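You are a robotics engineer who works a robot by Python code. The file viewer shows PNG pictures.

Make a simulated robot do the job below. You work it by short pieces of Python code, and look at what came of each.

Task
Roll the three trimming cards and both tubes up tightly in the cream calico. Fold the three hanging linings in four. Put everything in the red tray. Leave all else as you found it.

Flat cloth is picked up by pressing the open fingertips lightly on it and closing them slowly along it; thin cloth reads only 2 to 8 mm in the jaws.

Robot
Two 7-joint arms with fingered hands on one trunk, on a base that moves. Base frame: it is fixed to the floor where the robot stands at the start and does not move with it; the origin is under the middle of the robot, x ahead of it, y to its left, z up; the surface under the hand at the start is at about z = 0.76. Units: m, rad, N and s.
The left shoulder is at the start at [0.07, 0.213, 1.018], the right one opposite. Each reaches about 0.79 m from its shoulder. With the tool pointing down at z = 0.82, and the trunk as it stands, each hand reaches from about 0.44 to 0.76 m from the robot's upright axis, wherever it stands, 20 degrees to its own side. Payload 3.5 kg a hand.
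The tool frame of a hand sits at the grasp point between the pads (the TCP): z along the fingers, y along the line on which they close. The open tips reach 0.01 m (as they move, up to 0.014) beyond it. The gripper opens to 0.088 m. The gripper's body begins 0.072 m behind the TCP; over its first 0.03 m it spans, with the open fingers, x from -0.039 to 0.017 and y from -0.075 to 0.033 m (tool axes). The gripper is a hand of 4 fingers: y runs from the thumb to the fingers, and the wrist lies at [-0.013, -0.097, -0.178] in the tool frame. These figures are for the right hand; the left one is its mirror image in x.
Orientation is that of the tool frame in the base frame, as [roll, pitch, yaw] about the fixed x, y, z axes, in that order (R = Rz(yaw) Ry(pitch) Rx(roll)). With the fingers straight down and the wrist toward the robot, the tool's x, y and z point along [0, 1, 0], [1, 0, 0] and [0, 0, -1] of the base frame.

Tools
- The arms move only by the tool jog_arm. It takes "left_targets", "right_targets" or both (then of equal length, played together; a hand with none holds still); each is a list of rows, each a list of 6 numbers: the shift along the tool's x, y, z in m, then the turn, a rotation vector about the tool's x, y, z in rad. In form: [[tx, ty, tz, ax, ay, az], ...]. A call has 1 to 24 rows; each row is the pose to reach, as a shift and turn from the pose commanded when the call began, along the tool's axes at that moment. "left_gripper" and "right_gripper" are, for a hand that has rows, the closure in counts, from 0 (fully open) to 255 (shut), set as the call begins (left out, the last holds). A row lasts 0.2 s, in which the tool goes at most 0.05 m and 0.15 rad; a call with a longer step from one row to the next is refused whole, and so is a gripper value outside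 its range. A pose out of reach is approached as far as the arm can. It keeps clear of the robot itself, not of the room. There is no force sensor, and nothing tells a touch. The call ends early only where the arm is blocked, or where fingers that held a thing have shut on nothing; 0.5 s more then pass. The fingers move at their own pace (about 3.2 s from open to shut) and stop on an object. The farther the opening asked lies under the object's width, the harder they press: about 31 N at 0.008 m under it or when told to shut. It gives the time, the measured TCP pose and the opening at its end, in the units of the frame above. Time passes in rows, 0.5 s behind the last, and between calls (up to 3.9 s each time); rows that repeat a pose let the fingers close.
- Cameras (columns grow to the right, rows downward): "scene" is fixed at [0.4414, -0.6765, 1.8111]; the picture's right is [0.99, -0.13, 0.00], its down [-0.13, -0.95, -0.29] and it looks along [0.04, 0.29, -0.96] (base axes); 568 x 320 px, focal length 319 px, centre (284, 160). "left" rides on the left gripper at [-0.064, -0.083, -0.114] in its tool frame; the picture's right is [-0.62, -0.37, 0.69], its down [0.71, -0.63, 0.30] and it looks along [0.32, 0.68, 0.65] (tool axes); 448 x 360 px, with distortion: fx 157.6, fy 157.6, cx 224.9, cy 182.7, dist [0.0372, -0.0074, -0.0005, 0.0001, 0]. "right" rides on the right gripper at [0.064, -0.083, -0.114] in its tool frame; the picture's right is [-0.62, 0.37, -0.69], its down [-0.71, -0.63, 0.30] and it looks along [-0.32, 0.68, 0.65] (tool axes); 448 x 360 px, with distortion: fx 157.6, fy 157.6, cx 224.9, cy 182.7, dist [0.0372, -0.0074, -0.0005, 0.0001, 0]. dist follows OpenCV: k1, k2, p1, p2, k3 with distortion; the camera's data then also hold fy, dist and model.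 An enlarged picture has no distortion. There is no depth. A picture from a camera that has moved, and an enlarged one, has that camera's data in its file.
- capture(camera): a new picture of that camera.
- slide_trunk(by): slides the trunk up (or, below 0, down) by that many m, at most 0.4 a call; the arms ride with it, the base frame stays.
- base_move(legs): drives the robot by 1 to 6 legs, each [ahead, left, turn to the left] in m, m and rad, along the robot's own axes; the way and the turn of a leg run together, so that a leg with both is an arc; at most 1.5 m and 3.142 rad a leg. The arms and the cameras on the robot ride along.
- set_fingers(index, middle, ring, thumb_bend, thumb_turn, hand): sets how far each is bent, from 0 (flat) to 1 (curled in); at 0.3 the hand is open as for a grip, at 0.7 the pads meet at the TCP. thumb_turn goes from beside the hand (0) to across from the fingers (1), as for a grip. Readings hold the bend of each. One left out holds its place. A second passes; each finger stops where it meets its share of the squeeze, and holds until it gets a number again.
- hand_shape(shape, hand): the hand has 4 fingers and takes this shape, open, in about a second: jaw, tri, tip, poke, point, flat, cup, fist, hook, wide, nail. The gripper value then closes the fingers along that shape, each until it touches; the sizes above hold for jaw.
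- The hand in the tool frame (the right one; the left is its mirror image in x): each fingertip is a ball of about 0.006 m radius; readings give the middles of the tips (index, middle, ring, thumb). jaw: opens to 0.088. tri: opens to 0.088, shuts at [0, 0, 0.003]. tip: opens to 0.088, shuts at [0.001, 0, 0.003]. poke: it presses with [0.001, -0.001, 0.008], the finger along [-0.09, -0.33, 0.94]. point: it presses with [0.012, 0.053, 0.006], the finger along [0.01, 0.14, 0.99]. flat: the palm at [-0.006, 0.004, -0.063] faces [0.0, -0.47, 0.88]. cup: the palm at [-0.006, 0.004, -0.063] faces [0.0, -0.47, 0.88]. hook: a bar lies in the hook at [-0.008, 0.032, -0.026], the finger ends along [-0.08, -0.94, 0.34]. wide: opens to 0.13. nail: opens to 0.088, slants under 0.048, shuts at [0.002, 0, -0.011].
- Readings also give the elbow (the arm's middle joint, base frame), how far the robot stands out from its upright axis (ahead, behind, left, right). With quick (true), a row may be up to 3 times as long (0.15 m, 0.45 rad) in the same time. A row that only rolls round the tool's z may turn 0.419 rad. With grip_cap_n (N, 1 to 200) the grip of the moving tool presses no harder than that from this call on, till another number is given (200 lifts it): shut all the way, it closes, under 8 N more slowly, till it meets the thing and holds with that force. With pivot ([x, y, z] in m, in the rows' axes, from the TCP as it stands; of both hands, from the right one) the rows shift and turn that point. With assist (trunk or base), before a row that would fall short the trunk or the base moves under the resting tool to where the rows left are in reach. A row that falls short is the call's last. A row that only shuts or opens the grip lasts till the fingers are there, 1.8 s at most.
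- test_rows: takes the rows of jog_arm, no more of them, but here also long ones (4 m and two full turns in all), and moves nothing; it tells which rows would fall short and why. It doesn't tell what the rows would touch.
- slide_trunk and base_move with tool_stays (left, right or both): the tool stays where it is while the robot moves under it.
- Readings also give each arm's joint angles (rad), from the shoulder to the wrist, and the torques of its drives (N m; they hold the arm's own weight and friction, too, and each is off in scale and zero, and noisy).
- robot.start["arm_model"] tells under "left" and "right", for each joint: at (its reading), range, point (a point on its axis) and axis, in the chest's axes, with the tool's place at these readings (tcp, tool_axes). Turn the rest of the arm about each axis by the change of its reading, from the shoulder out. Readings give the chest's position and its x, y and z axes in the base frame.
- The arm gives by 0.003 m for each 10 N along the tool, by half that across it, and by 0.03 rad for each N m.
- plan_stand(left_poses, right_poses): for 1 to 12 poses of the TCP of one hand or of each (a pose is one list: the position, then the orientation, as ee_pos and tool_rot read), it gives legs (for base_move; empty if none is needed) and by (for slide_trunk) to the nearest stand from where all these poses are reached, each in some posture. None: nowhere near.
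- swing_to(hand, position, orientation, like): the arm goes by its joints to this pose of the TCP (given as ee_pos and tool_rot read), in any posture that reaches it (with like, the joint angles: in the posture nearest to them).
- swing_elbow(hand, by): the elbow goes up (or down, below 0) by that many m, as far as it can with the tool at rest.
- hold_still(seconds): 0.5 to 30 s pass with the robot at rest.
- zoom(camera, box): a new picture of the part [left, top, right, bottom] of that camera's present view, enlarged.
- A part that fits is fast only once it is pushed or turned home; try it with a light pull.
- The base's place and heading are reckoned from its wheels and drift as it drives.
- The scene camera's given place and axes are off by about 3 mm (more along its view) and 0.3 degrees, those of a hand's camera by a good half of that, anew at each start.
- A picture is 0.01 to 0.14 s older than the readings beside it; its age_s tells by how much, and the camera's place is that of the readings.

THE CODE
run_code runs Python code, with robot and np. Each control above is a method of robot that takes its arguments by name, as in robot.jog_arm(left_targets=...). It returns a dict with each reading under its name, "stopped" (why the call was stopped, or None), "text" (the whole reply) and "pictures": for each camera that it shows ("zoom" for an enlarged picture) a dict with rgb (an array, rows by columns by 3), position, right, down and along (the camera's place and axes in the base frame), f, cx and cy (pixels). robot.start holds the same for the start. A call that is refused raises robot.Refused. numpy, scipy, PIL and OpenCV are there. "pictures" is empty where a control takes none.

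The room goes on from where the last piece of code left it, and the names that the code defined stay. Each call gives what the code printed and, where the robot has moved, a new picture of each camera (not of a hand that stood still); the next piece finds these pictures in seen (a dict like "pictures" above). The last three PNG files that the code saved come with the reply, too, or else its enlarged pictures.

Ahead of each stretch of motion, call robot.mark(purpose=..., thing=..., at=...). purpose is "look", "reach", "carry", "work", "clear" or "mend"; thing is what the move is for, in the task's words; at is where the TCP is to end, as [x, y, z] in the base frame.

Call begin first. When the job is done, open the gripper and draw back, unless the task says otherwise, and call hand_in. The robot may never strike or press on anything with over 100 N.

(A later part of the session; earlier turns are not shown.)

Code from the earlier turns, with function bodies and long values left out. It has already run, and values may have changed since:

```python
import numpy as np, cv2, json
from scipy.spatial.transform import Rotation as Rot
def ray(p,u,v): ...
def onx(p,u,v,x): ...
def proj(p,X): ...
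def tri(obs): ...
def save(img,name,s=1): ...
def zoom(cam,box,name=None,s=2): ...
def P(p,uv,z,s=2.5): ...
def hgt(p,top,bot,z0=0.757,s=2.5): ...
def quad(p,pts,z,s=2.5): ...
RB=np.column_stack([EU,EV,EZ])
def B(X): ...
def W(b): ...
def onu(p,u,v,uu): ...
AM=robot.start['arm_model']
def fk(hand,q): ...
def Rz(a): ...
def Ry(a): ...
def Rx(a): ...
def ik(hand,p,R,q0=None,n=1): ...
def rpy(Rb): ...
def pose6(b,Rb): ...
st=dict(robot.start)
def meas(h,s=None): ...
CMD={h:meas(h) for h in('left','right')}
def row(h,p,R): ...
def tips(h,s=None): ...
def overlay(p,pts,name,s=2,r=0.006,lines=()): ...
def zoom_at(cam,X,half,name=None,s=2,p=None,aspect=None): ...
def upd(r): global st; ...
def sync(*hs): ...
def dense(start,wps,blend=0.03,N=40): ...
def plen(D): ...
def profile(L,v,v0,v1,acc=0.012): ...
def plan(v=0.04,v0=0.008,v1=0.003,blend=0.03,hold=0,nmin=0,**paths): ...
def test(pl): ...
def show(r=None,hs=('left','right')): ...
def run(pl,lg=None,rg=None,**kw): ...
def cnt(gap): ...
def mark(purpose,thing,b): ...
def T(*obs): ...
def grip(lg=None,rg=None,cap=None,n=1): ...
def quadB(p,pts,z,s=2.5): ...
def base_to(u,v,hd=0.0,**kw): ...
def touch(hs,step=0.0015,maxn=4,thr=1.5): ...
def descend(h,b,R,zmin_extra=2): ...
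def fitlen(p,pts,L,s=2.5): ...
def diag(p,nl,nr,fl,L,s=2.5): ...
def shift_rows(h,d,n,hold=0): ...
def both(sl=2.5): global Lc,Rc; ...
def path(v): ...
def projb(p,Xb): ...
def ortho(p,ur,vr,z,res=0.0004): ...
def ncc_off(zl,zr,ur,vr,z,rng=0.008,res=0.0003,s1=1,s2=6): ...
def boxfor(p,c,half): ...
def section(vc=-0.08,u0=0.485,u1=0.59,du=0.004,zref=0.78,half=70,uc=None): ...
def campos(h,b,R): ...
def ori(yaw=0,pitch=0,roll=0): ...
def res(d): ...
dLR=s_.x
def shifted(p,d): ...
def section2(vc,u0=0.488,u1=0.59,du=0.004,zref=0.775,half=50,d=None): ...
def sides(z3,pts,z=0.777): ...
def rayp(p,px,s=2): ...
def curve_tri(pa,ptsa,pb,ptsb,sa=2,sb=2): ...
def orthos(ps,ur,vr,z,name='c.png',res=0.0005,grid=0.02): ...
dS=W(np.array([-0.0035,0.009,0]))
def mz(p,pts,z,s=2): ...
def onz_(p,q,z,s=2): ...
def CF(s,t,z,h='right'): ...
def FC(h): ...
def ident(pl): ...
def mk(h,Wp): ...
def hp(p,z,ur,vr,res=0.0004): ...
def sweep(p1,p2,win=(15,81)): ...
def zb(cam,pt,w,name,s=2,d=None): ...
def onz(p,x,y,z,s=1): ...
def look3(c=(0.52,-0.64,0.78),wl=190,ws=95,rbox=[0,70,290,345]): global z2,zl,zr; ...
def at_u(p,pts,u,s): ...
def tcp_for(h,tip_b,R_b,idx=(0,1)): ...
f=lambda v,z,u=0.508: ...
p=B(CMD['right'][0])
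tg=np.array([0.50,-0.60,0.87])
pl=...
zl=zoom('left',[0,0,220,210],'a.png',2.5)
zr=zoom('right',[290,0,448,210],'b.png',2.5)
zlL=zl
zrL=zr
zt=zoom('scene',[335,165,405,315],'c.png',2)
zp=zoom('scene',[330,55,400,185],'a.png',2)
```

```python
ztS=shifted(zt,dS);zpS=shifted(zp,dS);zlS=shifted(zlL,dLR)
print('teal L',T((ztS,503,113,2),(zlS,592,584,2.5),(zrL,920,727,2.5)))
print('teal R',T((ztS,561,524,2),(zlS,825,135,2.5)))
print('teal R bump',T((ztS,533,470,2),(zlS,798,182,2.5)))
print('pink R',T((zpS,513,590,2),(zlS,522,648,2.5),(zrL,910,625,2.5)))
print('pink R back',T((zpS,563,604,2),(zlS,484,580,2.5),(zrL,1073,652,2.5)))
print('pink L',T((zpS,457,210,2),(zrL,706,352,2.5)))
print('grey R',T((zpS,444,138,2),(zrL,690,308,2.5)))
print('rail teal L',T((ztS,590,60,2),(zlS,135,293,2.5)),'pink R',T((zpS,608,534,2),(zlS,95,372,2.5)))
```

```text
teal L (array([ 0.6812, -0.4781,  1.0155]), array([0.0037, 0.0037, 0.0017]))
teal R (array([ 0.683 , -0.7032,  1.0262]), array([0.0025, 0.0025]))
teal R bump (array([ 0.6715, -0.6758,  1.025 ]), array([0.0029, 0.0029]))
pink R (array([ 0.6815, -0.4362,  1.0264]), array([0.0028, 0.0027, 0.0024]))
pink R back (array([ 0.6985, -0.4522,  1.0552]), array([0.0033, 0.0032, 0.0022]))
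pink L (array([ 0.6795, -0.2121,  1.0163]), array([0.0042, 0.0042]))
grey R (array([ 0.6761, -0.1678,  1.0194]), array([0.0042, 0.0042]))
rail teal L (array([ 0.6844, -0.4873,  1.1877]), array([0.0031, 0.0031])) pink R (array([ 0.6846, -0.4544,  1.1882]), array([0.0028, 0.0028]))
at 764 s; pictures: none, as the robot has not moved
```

```python
def chest_of(u,v,z): return np.array([u+0.005,v,z])
def ikb(h,b,Rb,c,q0=None,n=1):
    e,q=ik(h,np.array(b)-c,Rb,q0,n);pts=fk(h,q)[2]+c
    return e,q,pts
print('chest now',B(st['chest position']))
for h in ('left','right'): print(h,AM[h]['range'])
Zf=Rz(180)
def study(c,poses):
    for h in ('left','right'):
        q=np.array(st[h+'_joint angles'])
        for b,Rb in poses[h]:
            e,q,pts=ikb(h,b,Rb,c,q,6)
            print(h,np.round(b,3),'e %.3f'%e,q.round(2),'elbow',pts[3].round(2),'wrist',pts[5].round(2))
for cz in (1.164,1.03):
  print('--- P',cz)
  study(chest_of(0.03,-0.47,cz),{'left':[((0.681,-0.497,1.03),ori(-15,115)),((0.56,-0.48,1.36),ori(-15,85)),((0.48,-0.24,1.07),ori(-15,55)),((0.63,-0.24,0.91),ori(-15,50)),((0.50,-0.24,0.775),ori(-15,42))],
   'right':[((0.681,-0.688,1.04),ori(10,115)),((0.56,-0.67,1.36),ori(15,85)),((0.48,-0.43,1.07),ori(15,55)),((0.63,-0.43,0.91),ori(15,50)),((0.50,-0.43,0.775),ori(15,42))]})
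```

```text
chest now [ 0.0363 -0.4693  1.1644]
left [[-1.15192, 2.96706], [-0.40143, 2.56563], [-2.56563, 2.56563], [0.03491, 2.51327], [-1.46608, 1.46608], [-2.00713, 2.00713], [-3.00197, 3.00197]]
right [[-1.15192, 2.96706], [-0.40143, 2.56563], [-2.56563, 2.56563], [0.03491, 2.51327], [-1.46608, 1.46608], [-2.00713, 2.00713], [-3.00197, 3.00197]]
--- P 1.164
left [ 0.681 -0.497  1.03 ] e 0.000 [ 1.22 -0.35 -0.13  0.42 -0.21  1.83 -0.3 ] elbow [ 0.35 -0.35  1.04] wrist [ 0.57 -0.45  0.87]
left [ 0.56 -0.48  1.36] e 0.000 [ 2.52  0.39  1.    2.09  0.05  1.37 -0.84] elbow [ 0.28 -0.17  1.39] wrist [ 0.38 -0.42  1.28]
left [ 0.48 -0.24  1.07] e 0.027 [ 2.38  0.97 -0.3   2.46 -1.42  0.38 -2.03] elbow [ 0.23 -0.01  1.26] wrist [ 0.31 -0.15  1.08]
left [ 0.63 -0.24  0.91] e 0.000 [ 1.71  0.64  0.18  1.69 -1.24  0.7  -1.54] elbow [ 0.34 -0.08  1.17] wrist [ 0.44 -0.18  0.95]
left [ 0.5   -0.24   0.775] e 0.000 [ 1.11  0.82  0.52  1.73 -1.42  0.5  -2.  ] elbow [ 0.28 -0.05  1.05] wrist [ 0.32 -0.18  0.84]
right [ 0.681 -0.688  1.04 ] e 0.000 [ 1.07 -0.04  0.19  0.08  1.25  1.86  1.35] elbow [ 0.35 -0.66  1.  ] wrist [ 0.57 -0.72  0.88]
right [ 0.56 -0.67  1.36] e 0.000 [ 1.63  1.25  1.86  2.24 -0.29  0.71 -1.76] elbow [ 0.22 -0.95  1.18] wrist [ 0.38 -0.73  1.28]
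right [ 0.48 -0.43  1.07] e 0.000 [ 1.74  0.31  1.23  2.38  0.26  1.8  -0.98] elbow [ 0.39 -0.75  1.2 ] wrist [ 0.29 -0.49  1.09]
right [ 0.63 -0.43  0.91] e 0.000 [ 1.78 -0.09  0.49  1.64 -0.17  1.33 -0.63] elbow [ 0.39 -0.64  1.2 ] wrist [ 0.44 -0.49  0.95]
right [ 0.5   -0.43   0.775] e 0.000 [ 1.46 -0.23  0.37  1.7  -0.17  1.61 -0.57] elbow [ 0.38 -0.6   1.11] wrist [ 0.32 -0.49  0.84]
--- P 1.03
left [ 0.681 -0.497  1.03 ] e 0.001 [ 1.79 -0.32  0.32  1.07  0.42  1.96  0.18] elbow [ 0.38 -0.36  1.07] wrist [ 0.57 -0.45  0.87]
left [ 0.56 -0.48  1.36] e 0.000 [ 2.92  0.21  0.91  1.79  0.52  0.88 -0.21] elbow [ 0.18 -0.21  1.31] wrist [ 0.38 -0.42  1.28]
left [ 0.48 -0.24  1.07] e 0.028 [ 2.92  0.11 -0.77  2.46 -1.42  0.44 -1.07] elbow [ 0.19 -0.2   1.31] wrist [ 0.32 -0.15  1.11]
left [ 0.63 -0.24  0.91] e 0.000 [ 2.22  0.2  -0.38  1.95 -1.33  0.9  -1.07] elbow [ 0.35 -0.19  1.18] wrist [ 0.44 -0.18  0.95]
left [ 0.5   -0.24   0.775] e 0.000 [ 1.73  0.91  0.12  2.24 -1.42  0.58 -2.1 ] elbow [ 0.29 -0.02  1.03] wrist [ 0.32 -0.18  0.84]
right [ 0.681 -0.688  1.04 ] e 0.000 [ 1.01  0.52  1.77  1.08 -1.42 -0.2  -1.98] elbow [ 0.33 -0.8   0.89] wrist [ 0.56 -0.72  0.88]
right [ 0.56 -0.67  1.36] e 0.000 [ 1.91  1.05  2.12  1.94  0.38  0.64 -1.41] elbow [ 0.26 -0.92  1.1 ] wrist [ 0.38 -0.73  1.28]
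right [ 0.48 -0.43  1.07] e 0.000 [ 2.8  -0.17  1.14  2.36  1.42  0.74  0.95] elbow [ 0.21 -0.61  1.3 ] wrist [ 0.29 -0.49  1.09]
right [ 0.63 -0.43  0.91] e 0.000 [ 2.3  -0.35  0.52  1.84  0.71  1.04  0.48] elbow [ 0.32 -0.57  1.19] wrist [ 0.44 -0.49  0.95]
right [ 0.5   -0.43   0.775] e 0.000 [ 1.29  0.18  1.37  2.01  1.42  1.74 -0.04] elbow [ 0.38 -0.71  0.94] wrist [ 0.32 -0.49  0.84]
at 764 s; pictures: none, as the robot has not moved
```

```python
oS=lambda yaw,el: ori(yaw,90+el,0)@Rz(180)
for cz in (1.164,1.03):
  print('--- S',cz)
  study(chest_of(0.0,-0.47,cz),{'left':[((0.681,-0.497,1.03),oS(-15,35)),((0.58,-0.48,1.36),oS(-15,20)),((0.52,-0.24,1.07),oS(-15,-10)),((0.66,-0.24,0.91),oS(-15,-15)),((0.53,-0.24,0.775),oS(-15,-20))],
   'right':[((0.681,-0.688,1.04),oS(10,35)),((0.58,-0.67,1.36),oS(15,20)),((0.52,-0.43,1.07),oS(15,-10)),((0.66,-0.43,0.91),oS(15,-15)),((0.53,-0.43,0.775),oS(15,-20))]})
```

```text
--- S 1.164
left [ 0.681 -0.497  1.03 ] e 0.000 [ 1.62  0.14  0.89  1.41 -0.35  1.01  1.91] elbow [ 0.37 -0.24  1.16] wrist [ 0.48 -0.46  1.01]
left [ 0.58 -0.48  1.36] e 0.000 [2.56 0.24 1.3  1.64 1.   0.23 2.82] elbow [ 0.24 -0.21  1.41] wrist [ 0.38 -0.44  1.39]
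left [ 0.52 -0.24  1.07] e 0.000 [2.39 1.05 0.97 2.27 0.96 0.22 2.47] elbow [ 0.2  -0.01  1.27] wrist [ 0.36 -0.21  1.2 ]
left [ 0.66 -0.24  0.91] e 0.000 [1.83 0.68 0.88 1.54 0.51 0.16 2.17] elbow [ 0.31 -0.09  1.21] wrist [ 0.51 -0.21  1.05]
left [ 0.53  -0.24   0.775] e 0.000 [1.6  0.8  0.74 1.83 0.28 0.5  2.09] elbow [ 0.29 -0.06  1.15] wrist [ 0.4  -0.22  0.93]
right [ 0.681 -0.688  1.04 ] e 0.000 [ 1.96 -0.35 -0.48  1.68 -0.18  1.23 -2.74] elbow [ 0.34 -0.59  1.25] wrist [ 0.48 -0.71  1.02]
right [ 0.58 -0.67  1.36] e 0.000 [2.56 0.9  1.3  1.86 0.94 0.15 2.37] elbow [ 0.19 -0.89  1.33] wrist [ 0.38 -0.71  1.39]
right [ 0.52 -0.43  1.07] e 0.000 [ 2.57 -0.13  0.85  1.97  0.62  0.09 -2.92] elbow [ 0.25 -0.62  1.4 ] wrist [ 0.36 -0.46  1.2 ]
right [ 0.66 -0.43  0.91] e 0.001 [ 0.87 -0.07  2.52  1.19  0.67  1.24  1.08] elbow [ 0.31 -0.65  0.99] wrist [ 0.51 -0.46  1.05]
right [ 0.53  -0.43   0.775] e 0.000 [0.56 0.13 2.18 1.51 0.5  1.25 1.24] elbow [ 0.24 -0.7   0.92] wrist [ 0.4  -0.45  0.93]
--- S 1.03
left [ 0.681 -0.497  1.03 ] e 0.000 [1.71 0.3  1.34 1.57 0.08 0.98 1.86] elbow [ 0.36 -0.19  1.06] wrist [ 0.48 -0.46  1.01]
left [ 0.58 -0.48  1.36] e 0.000 [2.49 0.06 1.76 0.93 1.31 0.2  2.26] elbow [ 0.25 -0.27  1.27] wrist [ 0.38 -0.44  1.39]
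left [ 0.52 -0.24  1.07] e 0.000 [ 2.31  0.99  1.57  2.04  1.42 -0.09  2.43] elbow [ 0.21 -0.02  1.15] wrist [ 0.36 -0.21  1.2 ]
left [ 0.66 -0.24  0.91] e 0.000 [1.9  0.77 1.34 1.54 1.   0.09 2.09] elbow [ 0.29 -0.07  1.1 ] wrist [ 0.51 -0.21  1.05]
left [ 0.53  -0.24   0.775] e 0.000 [1.72 1.02 1.21 2.07 0.89 0.43 2.23] elbow [ 0.25 -0.02  1.05] wrist [ 0.4  -0.22  0.93]
right [ 0.681 -0.688  1.04 ] e 0.000 [0.88 0.76 2.52 1.81 0.25 0.7  1.11] elbow [ 0.26 -0.87  0.91] wrist [ 0.48 -0.71  1.02]
right [ 0.58 -0.67  1.36] e 0.000 [2.38 0.6  1.97 1.19 1.42 0.17 1.97] elbow [ 0.24 -0.83  1.23] wrist [ 0.38 -0.71  1.39]
right [ 0.52 -0.43  1.07] e 0.000 [2.28 0.14 1.6  1.69 1.42 0.01 2.93] elbow [ 0.3  -0.69  1.23] wrist [ 0.36 -0.46  1.2 ]
right [ 0.66 -0.43  0.91] e 0.000 [1.93 0.   1.26 1.18 1.03 0.09 2.54] elbow [ 0.35 -0.65  1.13] wrist [ 0.52 -0.46  1.05]
right [ 0.53  -0.43   0.775] e 0.000 [1.76 0.05 1.2  1.71 1.08 0.42 2.95] elbow [ 0.37 -0.67  1.08] wrist [ 0.4  -0.45  0.93]
at 764 s; pictures: none, as the robot has not moved
```

```python
def oH(h,yaw,el,roll): return ori(yaw,90+el,0)@Rz(roll if h=='right' else -roll)
def plan2(**kw): return plan(**kw)
def chain(h,segs,**kw):
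    """several plan() pieces for one hand, joined"""
    keep=CMD[h];rows=[]
    for i,s in enumerate(segs):
        k=dict(kw)
        if i>0:k['v0']=k.get('v',0.04)
        if i<len(segs)-1:k['v1']=k.get('v',0.04)
        r_=plan(**k,**{h:s})[h];rows+=r_;CMD[h]=r_[-1]
    CMD[h]=keep;return rows
def pad(pl):
    n=max(len(v) for v in pl.values());return {h:v+[v[-1]]*(n-len(v)) for h,v in pl.items()}
Rrows=chain('right',[[((0.51,-0.68,0.96),ori(35,15)),((0.52,-0.73,1.03),ori(5,45)@Rz(30))],[((0.55,-0.72,1.09),oH('right',10,-10,95)),((0.58,-0.70,1.13),oH('right',10,30,160))]],v=0.042,v0=0.015,v1=0.01)
Ln=ori(-3,0,0)
Lrows=[CMD['left']]*4+plan(v=0.03,v0=0.01,v1=0.006,blend=0.025,left=[((0.52,-0.56,0.86),ori(-8,5)),((0.546,-0.598,0.82),Ln),((0.546,-0.602,0.779),Ln)])['left']
pl=pad({'left':Lrows,'right':Rrows})
t=test(pl);print(len(Rrows),len(Lrows))
```

```text
36 rows: right hand would fall short: row 10, 11, 12, 13, 14, 15, 16, 17, 18, 19, 20 (row 10: joint 4, 5 at its end (1 is at the shoulder); short by 0.008 m and 0.105 rad; another posture of the arm reaches the last pose; with assist the robot looks for a place from which the rows are in reach)
36 14
at 764 s; pictures: scene
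```

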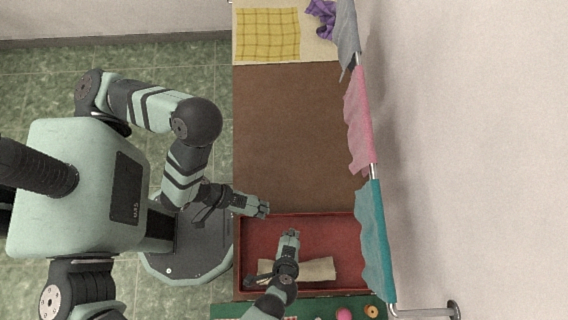

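```python
def chest_now(): return B(st['chest position']),RB.T@np.array(st['chest axes']).T
def ikn(h,b,Rb,q0,n=1,dz=0):
    c,A=chest_now();c=c+[0,0,dz];return ik(h,A.T@(np.array(b)-c),A.T@Rb,q0,n)
def fkn(h,q):
    c,A=chest_now();p,R,pts=fk(h,q);return c+A@p,A@R,(A@pts.T).T+c
CAM={'right':np.array([0.064,-0.083,-0.114]),'left':np.array([-0.064,-0.083,-0.114])}
def jrows(h,b,Rb,qpref,via=None,vmax=0.042,wmax=0.135,verbose=True,q0=None,start=None):
    """rows along a joint-space path to the pose; ends exactly there"""
    q0=np.array(st[h+'_joint angles']) if q0 is None else q0
    e,q1=ikn(h,b,Rb,qpref,4)
    s=np.linspace(0,1,200);Q=q0+(q1-q0)*s[:,None]
    if via is not None: Q=Q+np.array(via)*(4*s*(1-s))[:,None]
    F=[fkn(h,q) for q in Q]
    p0,R0=(CMD[h] if start is None else start);p0=B(p0);R0=RB.T@R0
    d0=p0-F[0][0];d1=np.array(b)-F[-1][0]
    r0=Rot.from_matrix(R0@F[0][1].T).as_rotvec();r1=Rot.from_matrix(Rb@F[-1][1].T).as_rotvec()
    P_=np.array([f[0]+d0*(1-t)+d1*t for f,t in zip(F,s)]);R_=[Rot.from_rotvec(r0*(1-t)+r1*t).as_matrix()@f[1] for f,t in zip(F,s)]
    st_=np.maximum(np.linalg.norm(np.diff(P_,axis=0),axis=1)/vmax,np.array([Rot.from_matrix(a.T@c).magnitude() for a,c in zip(R_[:-1],R_[1:])])/wmax)
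    S=np.r_[0,np.cumsum(st_)];fr=profile(S[-1]*0.04,0.04,0.015,0.01)
    idx=np.interp(fr*S[-1],S,np.arange(200)).round().astype(int)
    if verbose:
        print(h,'e %.4f'%e,'q1',q1.round(2),'n',len(idx))
        for i in idx[::3].tolist()+[idx[-1]]: print('  tcp',P_[i].round(3),'cam',(P_[i]+R_[i]@CAM[h]).round(3),'wrist',F[i][2][5].round(2),'elbow',F[i][2][3].round(2))
    return [(W(P_[i]),RB@R_[i]) for i in idx],q1
Rrows,qR=jrows('right',(0.61,-0.70,1.14),oH('right',10,30,160),[1.7,0.6,1.35,1.8,0.2,0.8,1.8])
pl=pad({'left':Lrows,'right':Rrows});t=test(pl)
```

```text
right e 0.0001 q1 [ 1.8   1.12  1.13  2.25 -0.18  1.14  1.3 ] n 30
  tcp [ 0.502 -0.596  0.872] cam [ 0.417 -0.657  0.986] wrist [ 0.48 -0.69  1.05] elbow [ 0.33 -0.85  1.25]
  tcp [ 0.516 -0.576  0.889] cam [ 0.421 -0.622  1.003] wrist [ 0.48 -0.69  1.05] elbow [ 0.33 -0.86  1.24]
  tcp [ 0.534 -0.558  0.915] cam [ 0.436 -0.595  1.029] wrist [ 0.47 -0.68  1.06] elbow [ 0.32 -0.87  1.23]
  tcp [ 0.553 -0.549  0.945] cam [ 0.456 -0.582  1.061] wrist [ 0.46 -0.68  1.07] elbow [ 0.31 -0.88  1.22]
  tcp [ 0.574 -0.549  0.981] cam [ 0.478 -0.586  1.096] wrist [ 0.45 -0.68  1.08] elbow [ 0.3  -0.89  1.22]
  tcp [ 0.592 -0.56   1.017] cam [ 0.494 -0.606  1.128] wrist [ 0.44 -0.68  1.08] elbow [ 0.3  -0.9   1.21]
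  tcp [ 0.607 -0.582  1.054] cam [ 0.503 -0.638  1.154] wrist [ 0.43 -0.68  1.09] elbow [ 0.29 -0.91  1.2 ]
  tcp [ 0.616 -0.612  1.086] cam [ 0.502 -0.676  1.17 ] wrist [ 0.43 -0.68  1.1 ] elbow [ 0.28 -0.92  1.2 ]
  tcp [ 0.618 -0.652  1.116] cam [ 0.491 -0.717  1.176] wrist [ 0.42 -0.69  1.11] elbow [ 0.27 -0.93  1.19]
  tcp [ 0.613 -0.687  1.135] cam [ 0.476 -0.748  1.172] wrist [ 0.41 -0.69  1.12] elbow [ 0.26 -0.93  1.19]
  tcp [ 0.61 -0.7   1.14] cam [ 0.469 -0.757  1.17 ] wrist [ 0.41 -0.69  1.13] elbow [ 0.26 -0.93  1.19]
30 rows: left hand would fall short: row 8 (row 8: the arm would meet the other arm; short by 0.019 m and 0.035 rad; the last pose is in reach with the trunk moved by 0.1 m; with assist the robot looks for a place from which the rows are in reach) | right hand would fall short: row 8, 9, 20, 21, 22, 23, 24 (row 8: the arm would meet the other arm; short by 0.006 m and 0.07 rad; another posture of the arm reaches the last pose; with assist the robot looks for a place from which the rows are in reach)
at 764 s; pictures: scene
```

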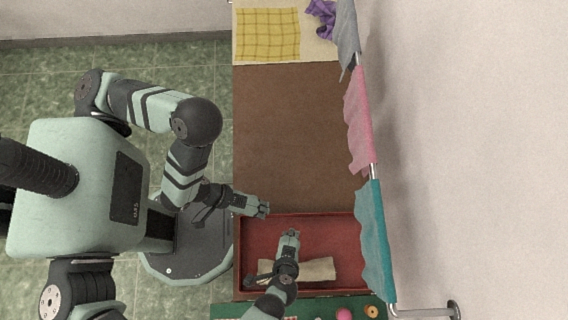

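```python
Lrows,qL=jrows('left',(0.60,-0.475,1.14),oH('left',-20,30,160),[1.7,0.3,1.3,1.7,0.1,1.0,1.6])
Rn=ori(13,0,0)
Rrows=[CMD['right']]*9+plan(v=0.035,v0=0.01,v1=0.006,blend=0.025,right=[((0.538,-0.60,0.83),ori(20,0)),((0.543,-0.600,0.778),Rn)])['right']
pl=pad({'left':Lrows,'right':Rrows});t=test(pl);print(len(Lrows),len(Rrows))
```

```text
left e 0.0000 q1 [1.52 0.43 1.53 2.04 0.15 1.47 1.44] n 25
  tcp [ 0.416 -0.51   0.894] cam [ 0.296 -0.54   0.989] wrist [ 0.29 -0.45  1.04] elbow [ 0.35 -0.37  1.27]
  tcp [ 0.4   -0.559  0.902] cam [ 0.298 -0.564  1.018] wrist [ 0.29 -0.47  1.04] elbow [ 0.37 -0.35  1.26]
  tcp [ 0.398 -0.603  0.93 ] cam [ 0.311 -0.577  1.056] wrist [ 0.29 -0.48  1.05] elbow [ 0.38 -0.32  1.25]
  tcp [ 0.413 -0.631  0.973] cam [ 0.336 -0.576  1.095] wrist [ 0.3  -0.49  1.06] elbow [ 0.39 -0.29  1.23]
  tcp [ 0.444 -0.638  1.021] cam [ 0.368 -0.557  1.129] wrist [ 0.31 -0.49  1.07] elbow [ 0.4  -0.26  1.21]
  tcp [ 0.487 -0.621  1.068] cam [ 0.403 -0.524  1.154] wrist [ 0.33 -0.49  1.09] elbow [ 0.4  -0.23  1.2 ]
  tcp [ 0.537 -0.577  1.108] cam [ 0.436 -0.477  1.169] wrist [ 0.36 -0.48  1.11] elbow [ 0.39 -0.2   1.18]
  tcp [ 0.58  -0.516  1.132] cam [ 0.461 -0.425  1.172] wrist [ 0.38 -0.46  1.12] elbow [ 0.39 -0.17  1.16]
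  tcp [ 0.6   -0.475  1.14 ] cam [ 0.471 -0.394  1.169] wrist [ 0.4  -0.45  1.13] elbow [ 0.38 -0.16  1.15]
  tcp [ 0.6   -0.475  1.14 ] cam [ 0.471 -0.394  1.169] wrist [ 0.4  -0.45  1.13] elbow [ 0.38 -0.16  1.15]
25 rows: left hand would fall short: row 13 (row 13: the arm would meet the other arm; short by 0.037 m and 0.244 rad; another posture of the arm reaches the last pose; with assist the robot looks for a place from which the rows are in reach) | right hand would fall short: row 13 (row 13: the arm would meet the other arm; short by 0.011 m and 0.192 rad; another posture of the arm reaches the last pose; with assist the robot looks for a place from which the rows are in reach)
25 21
at 764 s; pictures: scene
```

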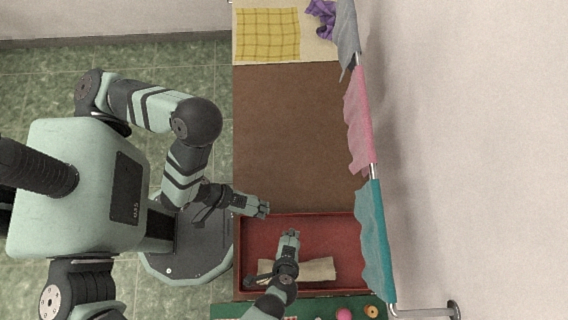

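```python
Lrows=chain('left',[[((0.52,-0.48,0.95),ori(-25,35)@Rz(-25)),((0.575,-0.47,1.02),oH('left',-25,-20,80))],[((0.60,-0.475,1.14),oH('left',-20,30,160))]],v=0.042,v0=0.015,v1=0.01)
Rrows=[CMD['right']]*8+plan(v=0.035,v0=0.01,v1=0.006,blend=0.025,right=[((0.538,-0.60,0.83),ori(20,0)),((0.543,-0.600,0.778),Rn)])['right']
pl=pad({'left':Lrows,'right':Rrows});t=test(pl);print(len(Lrows),len(Rrows))
q=np.array(st['left_joint angles'])
for p_,R_ in Lrows[::3]:
    e,q=ikn('left',B(p_),RB.T@R_,q);print(B(p_).round(3),'%.3f'%e,q.round(2))
```

```text
26 rows: left hand would fall short: row 5, 6, 7, 8, 9, 10, 11, 12, 13, 14, 15, 16, 17, 19, 20, 21, 22, 23, 24 (row 5: the arm would meet the robot's body; short by 0.005 m and 0.052 rad; another posture of the arm reaches the last pose; with assist the robot looks for a place from which the rows are in reach)
26 20
[ 0.436 -0.497  0.904] 0.000 [ 2.07 -0.35  0.91  2.24  1.32  0.81  0.93]
[ 0.517 -0.481  0.95 ] 0.000 [ 2.09 -0.34  0.77  2.11  1.42  0.95  1.28]
[ 0.541 -0.476  0.977] 0.013 [ 2.13 -0.35  0.74  2.06  1.42  0.89  1.66]
[ 0.561 -0.472  1.003] 0.023 [ 2.16 -0.35  0.75  1.98  1.42  0.76  1.99]
[ 0.577 -0.47   1.03 ] 0.022 [ 2.2  -0.35  0.78  1.92  1.42  0.67  2.32]
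[ 0.583 -0.472  1.059] 0.005 [ 2.23 -0.35  0.79  1.95  1.42  0.71  2.72]
[ 0.589 -0.473  1.089] 0.003 [ 2.21 -0.22  0.87  1.97  1.42  0.85  2.95]
[ 0.595 -0.474  1.118] 0.008 [2.05 0.04 1.12 1.96 1.42 1.08 2.95]
[ 0.599 -0.475  1.137] 0.006 [1.9  0.15 1.31 1.95 1.42 1.23 2.95]
at 764 s; pictures: scene
```

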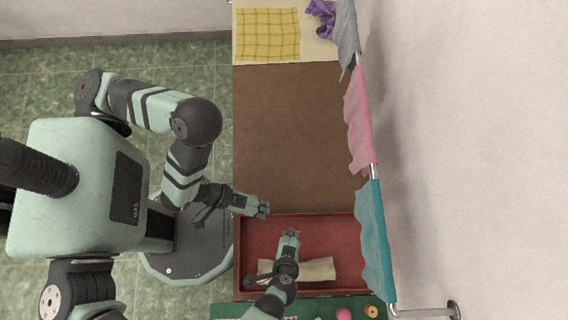

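```python
Lrows,qL=jrows('left',(0.60,-0.475,1.14),oH('left',-20,30,160),[1.7,0.3,1.3,1.7,0.1,1.0,1.6],via=[0,0.35,0,-0.1,0.25,0,0])
Rrows=[CMD['right']]*6+plan(v=0.035,v0=0.01,v1=0.006,blend=0.025,right=[((0.538,-0.60,0.83),ori(20,0)),((0.543,-0.600,0.778),Rn)])['right']
pl=pad({'left':Lrows,'right':Rrows});t=test(pl);print(len(Lrows),len(Rrows))
```

```text
left e 0.0000 q1 [1.52 0.43 1.53 2.04 0.15 1.47 1.44] n 25
  tcp [ 0.428 -0.503  0.9  ] cam [ 0.307 -0.536  0.991] wrist [ 0.29 -0.45  1.05] elbow [ 0.35 -0.37  1.28]
  tcp [ 0.471 -0.508  0.929] cam [ 0.359 -0.536  1.032] wrist [ 0.33 -0.44  1.06] elbow [ 0.38 -0.31  1.27]
  tcp [ 0.518 -0.499  0.96 ] cam [ 0.412 -0.516  1.072] wrist [ 0.36 -0.43  1.07] elbow [ 0.39 -0.25  1.25]
  tcp [ 0.56  -0.482  0.992] cam [ 0.456 -0.481  1.106] wrist [ 0.39 -0.41  1.08] elbow [ 0.39 -0.2   1.23]
  tcp [ 0.593 -0.464  1.025] cam [ 0.484 -0.444  1.133] wrist [ 0.41 -0.4   1.08] elbow [ 0.38 -0.16  1.21]
  tcp [ 0.612 -0.454  1.061] cam [ 0.495 -0.413  1.153] wrist [ 0.42 -0.4   1.09] elbow [ 0.38 -0.14  1.19]
  tcp [ 0.617 -0.456  1.097] cam [ 0.492 -0.395  1.166] wrist [ 0.42 -0.41  1.1 ] elbow [ 0.38 -0.14  1.17]
  tcp [ 0.608 -0.467  1.127] cam [ 0.48  -0.391  1.17 ] wrist [ 0.41 -0.44  1.12] elbow [ 0.38 -0.15  1.16]
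  tcp [ 0.6   -0.475  1.14 ] cam [ 0.471 -0.394  1.169] wrist [ 0.4  -0.45  1.13] elbow [ 0.38 -0.16  1.15]
  tcp [ 0.6   -0.475  1.14 ] cam [ 0.471 -0.394  1.169] wrist [ 0.4  -0.45  1.13] elbow [ 0.38 -0.16  1.15]
25 rows: every row is in reach
25 18
at 764 s; pictures: scene
```

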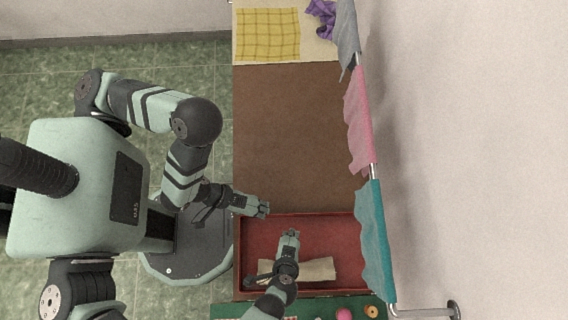

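```python
mark('reach','calico roll: to push it against the tray wall',(0.543,-0.600,0.778))
pl={h:v[:24] if len(v)>24 else v for h,v in pl.items()}
pl['left'][-1]=Lrows[-1]
r=run(pl,lg=cnt(0.040),rg=cnt(0.076))
print(B(tips('right')))
both()
z2=zb('scene',(0.53,-0.66,0.78),110,'c.png',2)
```

```text
left B [ 0.6007 -0.4753  1.1394] err mm [ 0.7 -0.3 -0.6] rot [0.2 0.1 0.1] gap 0.0371 q [1.47 0.38 1.73 2.02 0.8  1.48 1.92]
right B [ 0.5438 -0.6007  0.7775] err mm [ 0.8 -0.7 -0.5] rot [0.2 0.1 0.2] gap 0.0762 q [ 1.7   0.51  0.74  1.81  0.4   0.58 -0.69]
t 770.3 chest [-0.0032, -0.4702, 1.1646] stopped None
[[ 0.5851 -0.5856  0.7737]
 [ 0.5885 -0.5988  0.7749]
 [ 0.5915 -0.6131  0.7767]
 [ 0.5002 -0.6112  0.7764]]
at 770 s; pictures: scene, right, left, a.png, b.png, c.png
```

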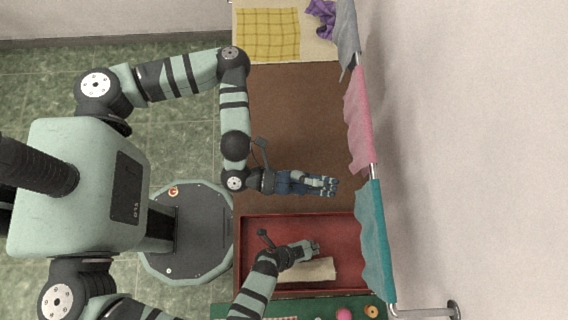

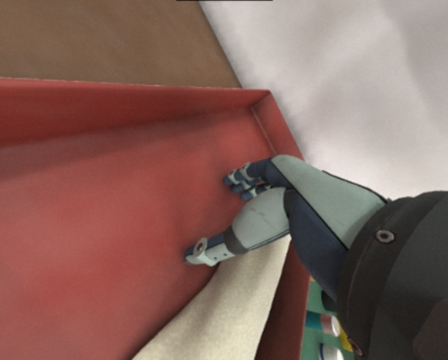

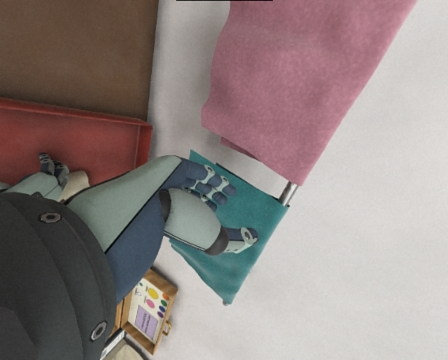

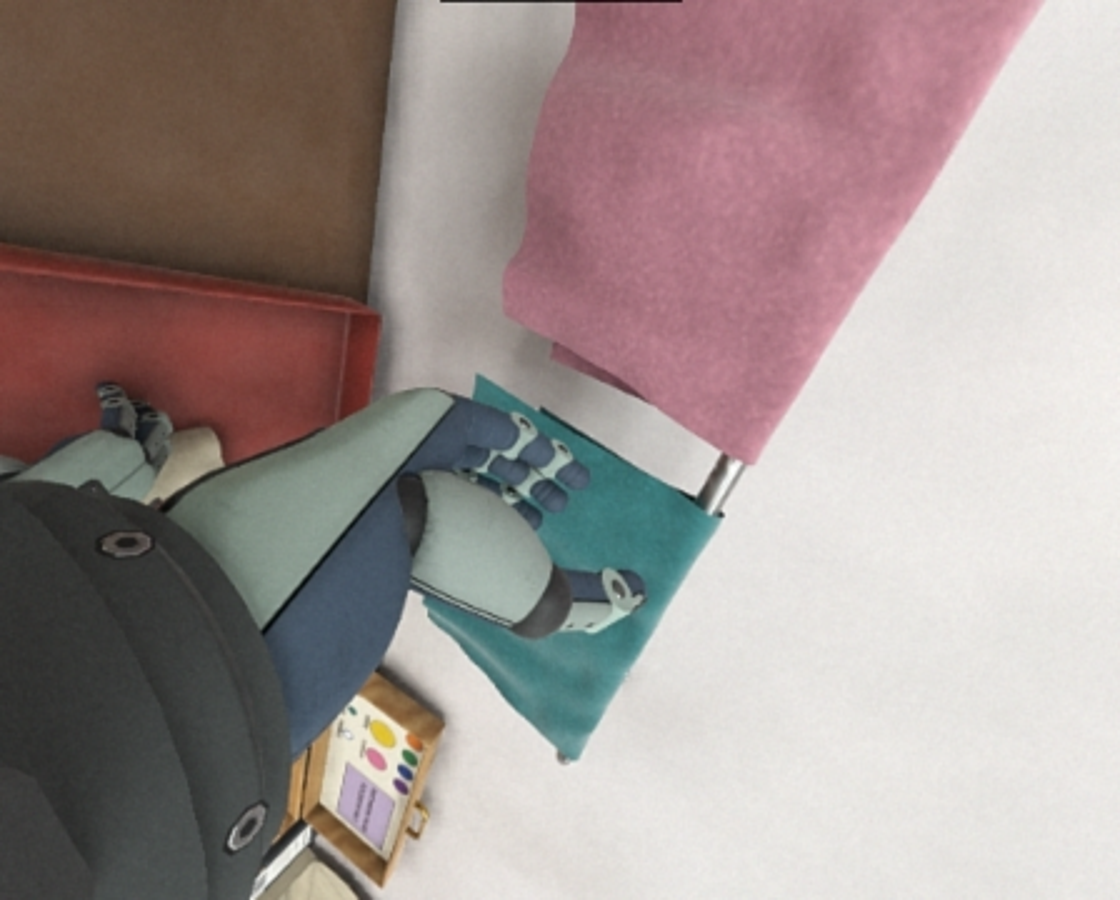

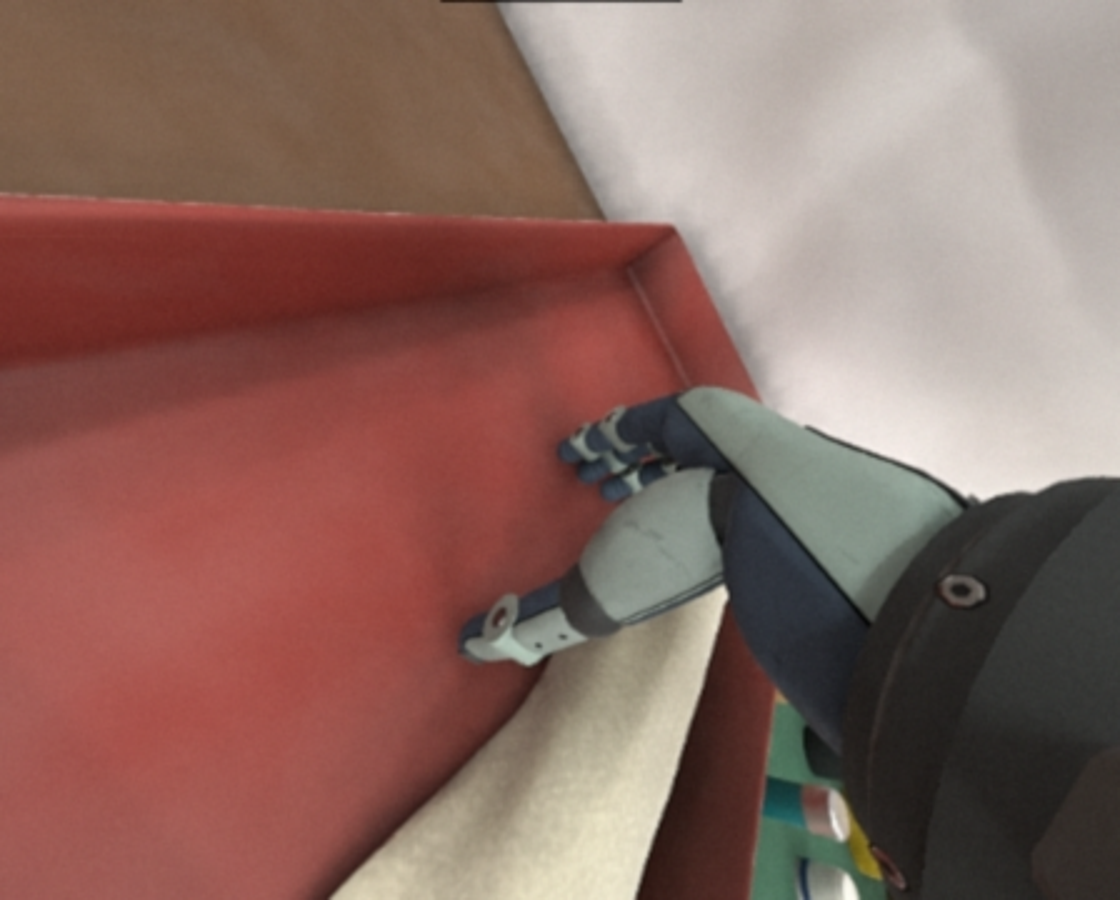

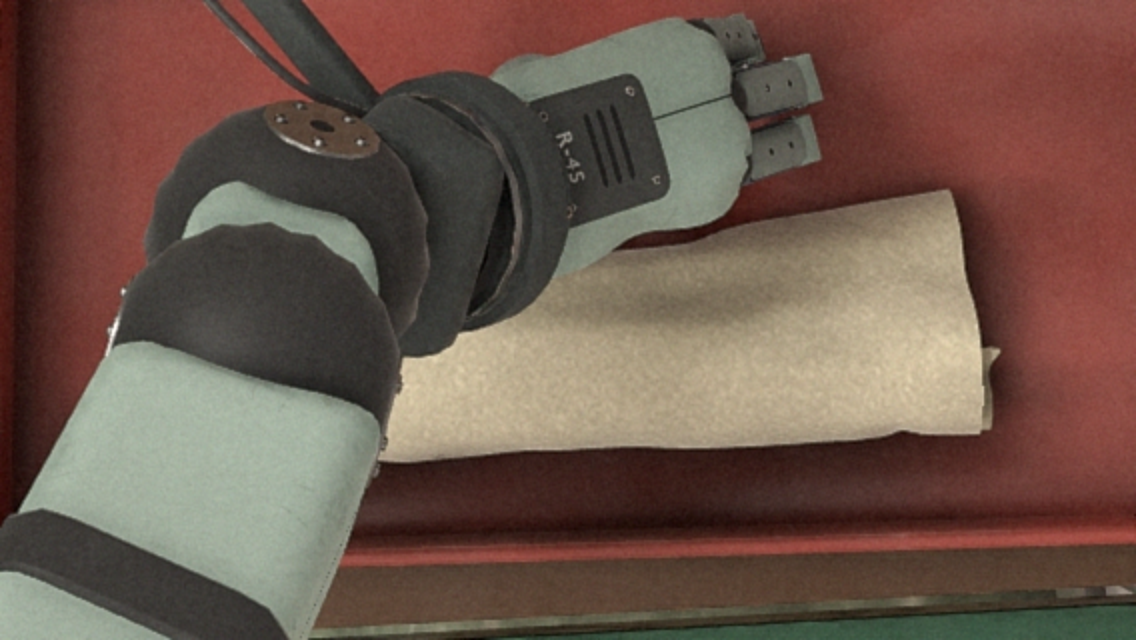

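```python
tg=np.array([0.543,-0.654,0.7745])
mark('work','calico roll: push it against the tray wall',tg)
pl=plan(v=0.008,v0=0.006,v1=0.002,blend=0.005,right=[((0.543,-0.615,0.7745),Rn),(tg,Rn)])
r=run(pl)
print(B(tips('right')))
both()
z2=zb('scene',(0.53,-0.66,0.78),110,'c.png',2)
```

```text
right B [ 0.5441 -0.6543  0.7745] err mm [ 1.1 -0.3  0. ] rot [0.1 0.1 0.2] gap 0.0762 q [ 1.73  0.65  0.66  1.82  0.28  0.52 -0.85]
t 772.2 chest [-0.0033, -0.4702, 1.1652] stopped None
[[ 0.5854 -0.6392  0.7706]
 [ 0.5888 -0.6523  0.7719]
 [ 0.5918 -0.6666  0.7738]
 [ 0.5006 -0.6647  0.7717]]
at 772 s; pictures: scene, right, a.png, b.png, c.png
```

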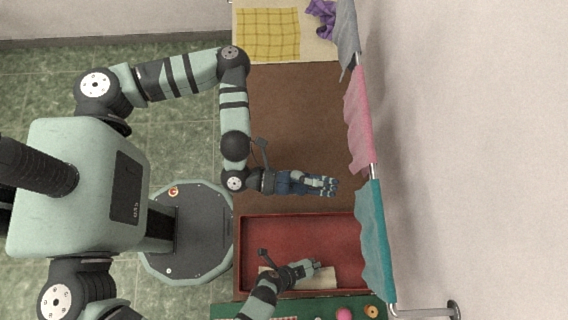

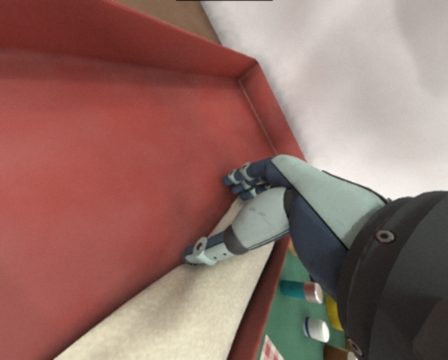

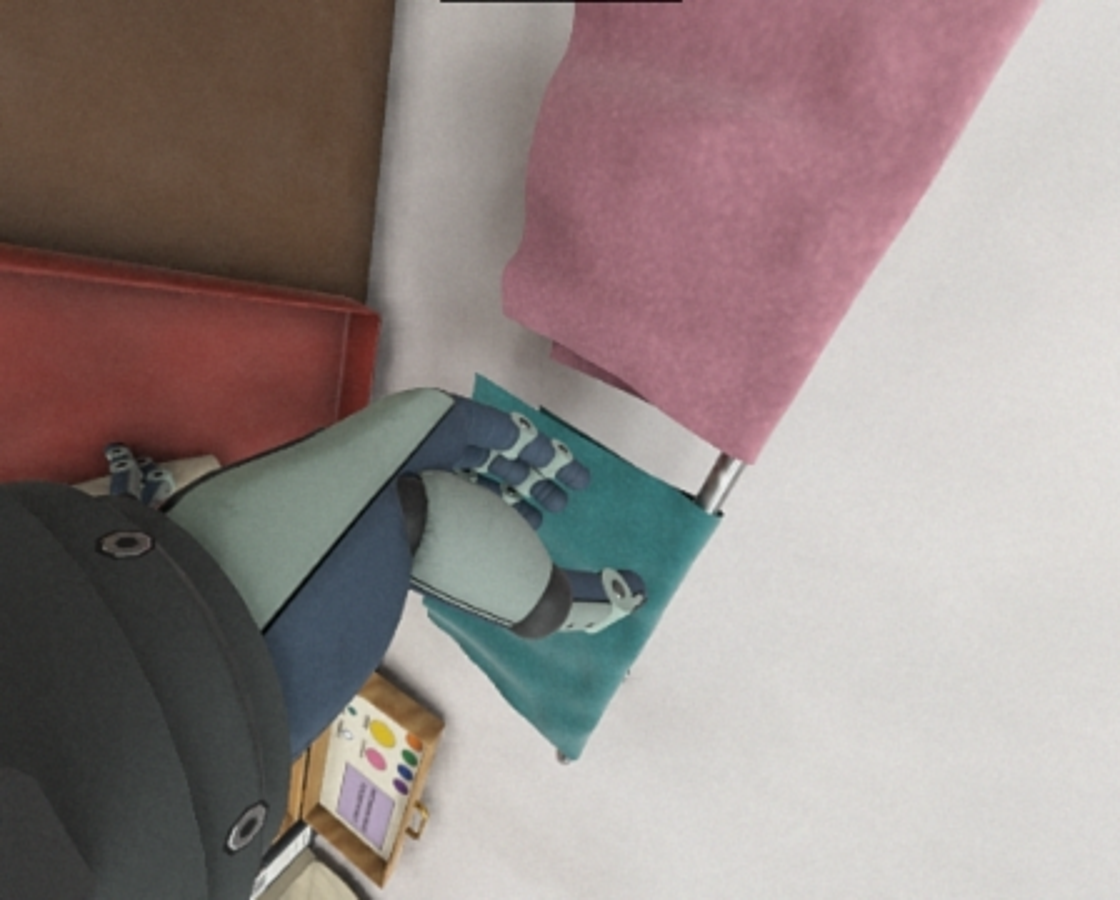

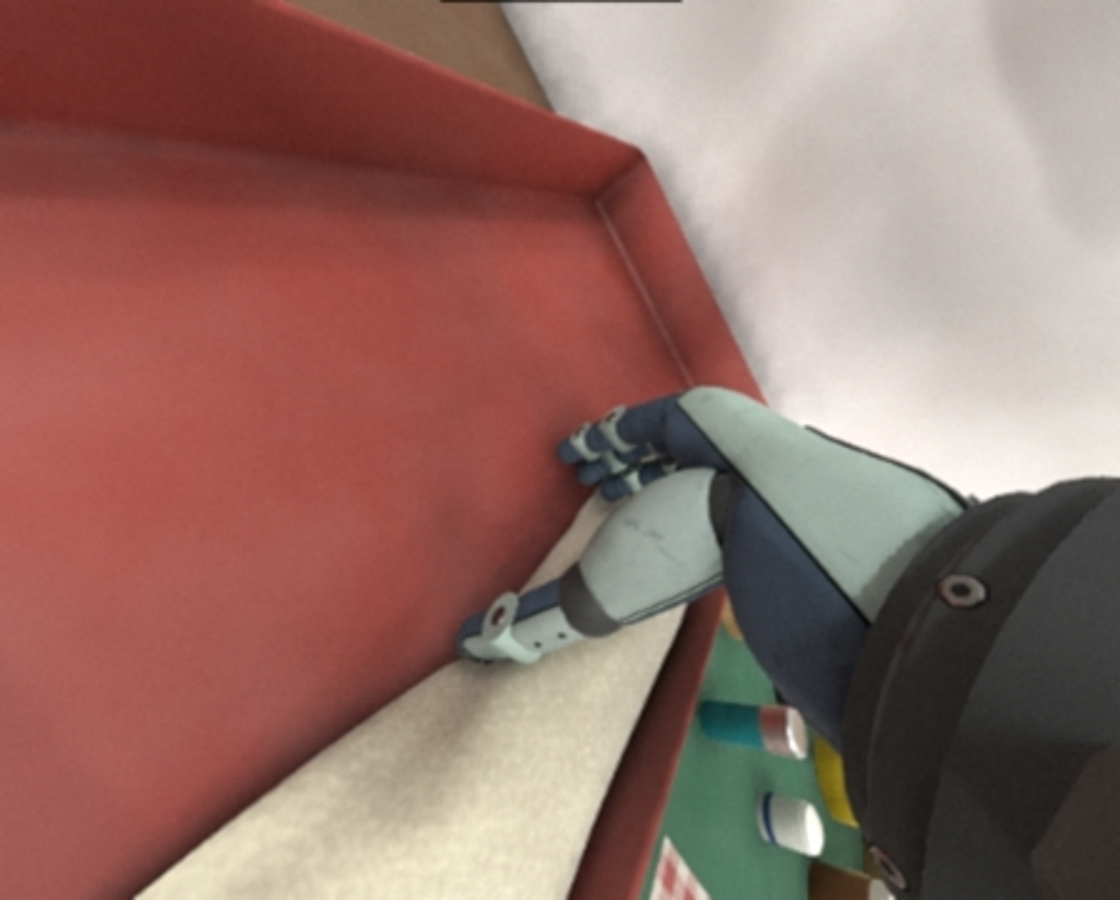

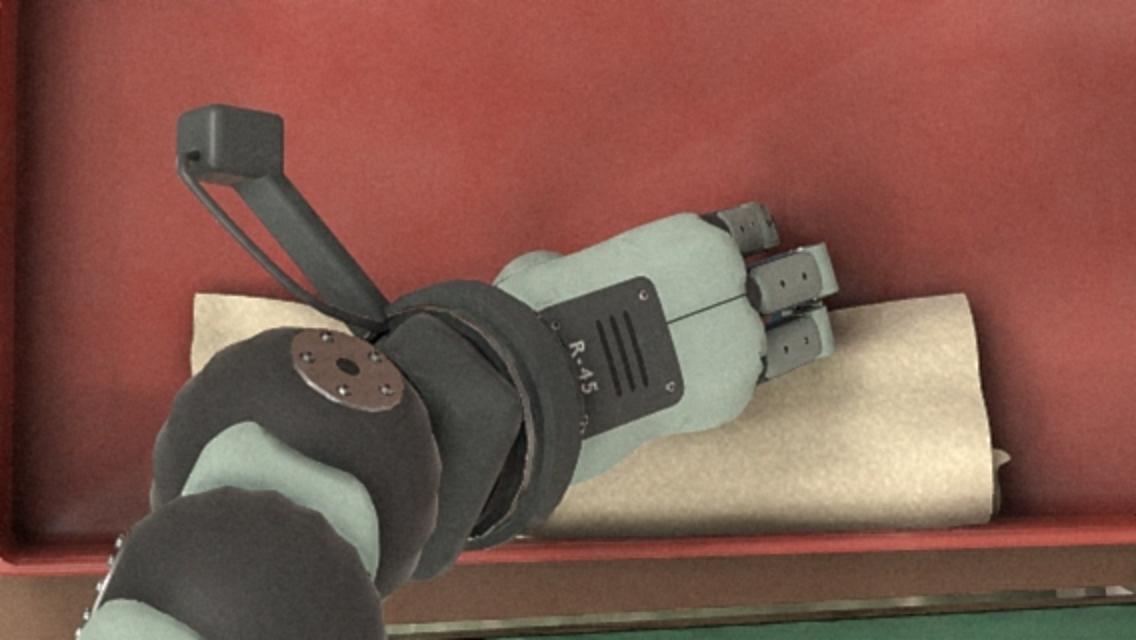

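```python
first=plan(v=0.03,v0=0.005,v1=0.03,blend=0.006,right=[((0.543,-0.644,0.778),Rn),((0.543,-0.642,0.835),ori(13,5))])['right']
e,q1_=ikn('right',B(first[-1][0]),RB.T@first[-1][1],np.array(st['right_joint angles']))
Rrows,qR=jrows('right',(0.61,-0.70,1.14),oH('right',12,30,160),[1.5,0.9,1.6,2.1,0.3,1.0,1.6],q0=q1_,start=first[-1])
pl={'right':first+Rrows};t=test(pl)
```

```text
right e 0.0001 q1 [ 1.48  1.18  1.49  2.25 -0.16  1.07  1.16] n 25
  tcp [ 0.545 -0.635  0.84 ] cam [ 0.441 -0.595  0.948] wrist [ 0.44 -0.68  1.01] elbow [ 0.34 -0.86  1.21]
  tcp [ 0.556 -0.605  0.867] cam [ 0.458 -0.576  0.983] wrist [ 0.43 -0.67  1.01] elbow [ 0.33 -0.87  1.2 ]
  tcp [ 0.571 -0.584  0.905] cam [ 0.475 -0.574  1.027] wrist [ 0.43 -0.66  1.03] elbow [ 0.32 -0.88  1.19]
  tcp [ 0.586 -0.578  0.949] cam [ 0.49  -0.588  1.07 ] wrist [ 0.43 -0.66  1.04] elbow [ 0.31 -0.9   1.18]
  tcp [ 0.6   -0.586  0.995] cam [ 0.499 -0.617  1.108] wrist [ 0.42 -0.66  1.06] elbow [ 0.3  -0.91  1.17]
  tcp [ 0.61  -0.607  1.041] cam [ 0.5   -0.656  1.138] wrist [ 0.42 -0.67  1.08] elbow [ 0.28 -0.92  1.16]
  tcp [ 0.615 -0.64   1.085] cam [ 0.493 -0.701  1.159] wrist [ 0.42 -0.68  1.1 ] elbow [ 0.27 -0.93  1.16]
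  tcp [ 0.614 -0.677  1.122] cam [ 0.48  -0.742  1.168] wrist [ 0.41 -0.69  1.12] elbow [ 0.25 -0.94  1.15]
  tcp [ 0.61 -0.7   1.14] cam [ 0.471 -0.762  1.17 ] wrist [ 0.41 -0.7   1.13] elbow [ 0.24 -0.94  1.15]
  tcp [ 0.61 -0.7   1.14] cam [ 0.471 -0.762  1.17 ] wrist [ 0.41 -0.7   1.13] elbow [ 0.24 -0.94  1.15]
29 rows: every row is in reach
at 772 s; pictures: scene
```

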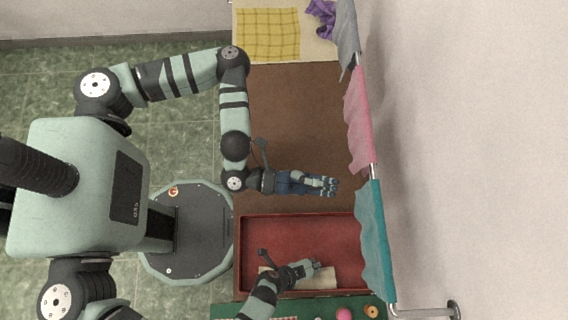

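```python
mark('reach','teal lining: lower corners',(0.61,-0.70,1.02))
rows=pl['right']
r=run({'right':rows[:6]})
r=run({'right':rows[6:]},rg=cnt(0.040))
r=upd(robot.slide_trunk(by=-0.125));sync();show(r)
both()
z2=zb('scene',(0.55,-0.62,0.85),150,'c.png',2)
```

```text
right B [ 0.5485 -0.6258  0.8467] err mm [ 0.6 -1.  -0. ] rot [ 0.1  0.1 -0.1] gap 0.0762 q [ 1.85  0.74  0.74  2.01  0.33  0.64 -0.68]
t 774.0 chest [-0.0036, -0.4703, 1.1642] stopped None
right B [ 0.6101 -0.7002  1.1401] err mm [ 0.1 -0.2  0.1] rot [-0.1  0.1  0.1] gap 0.0403 q [ 1.62  1.17  1.34  2.26 -0.18  1.08  1.2 ]
t 779.6 chest [-0.0039, -0.4704, 1.1653] stopped None
left B [ 0.5999 -0.4757  1.0153] err mm [0. 0. 0.] rot [0. 0. 0.] gap 0.0371 q [1.47 0.38 1.72 2.02 0.79 1.48 1.91]
right B [ 0.6095 -0.6999  1.0156] err mm [0. 0. 0.] rot [0. 0. 0.] gap 0.0403 q [ 1.61  1.17  1.35  2.26 -0.17  1.08  1.2 ]
t 781.8 chest [-0.0043, -0.4702, 1.04] stopped None
at 782 s; pictures: scene, right, left, a.png, b.png, c.png
```

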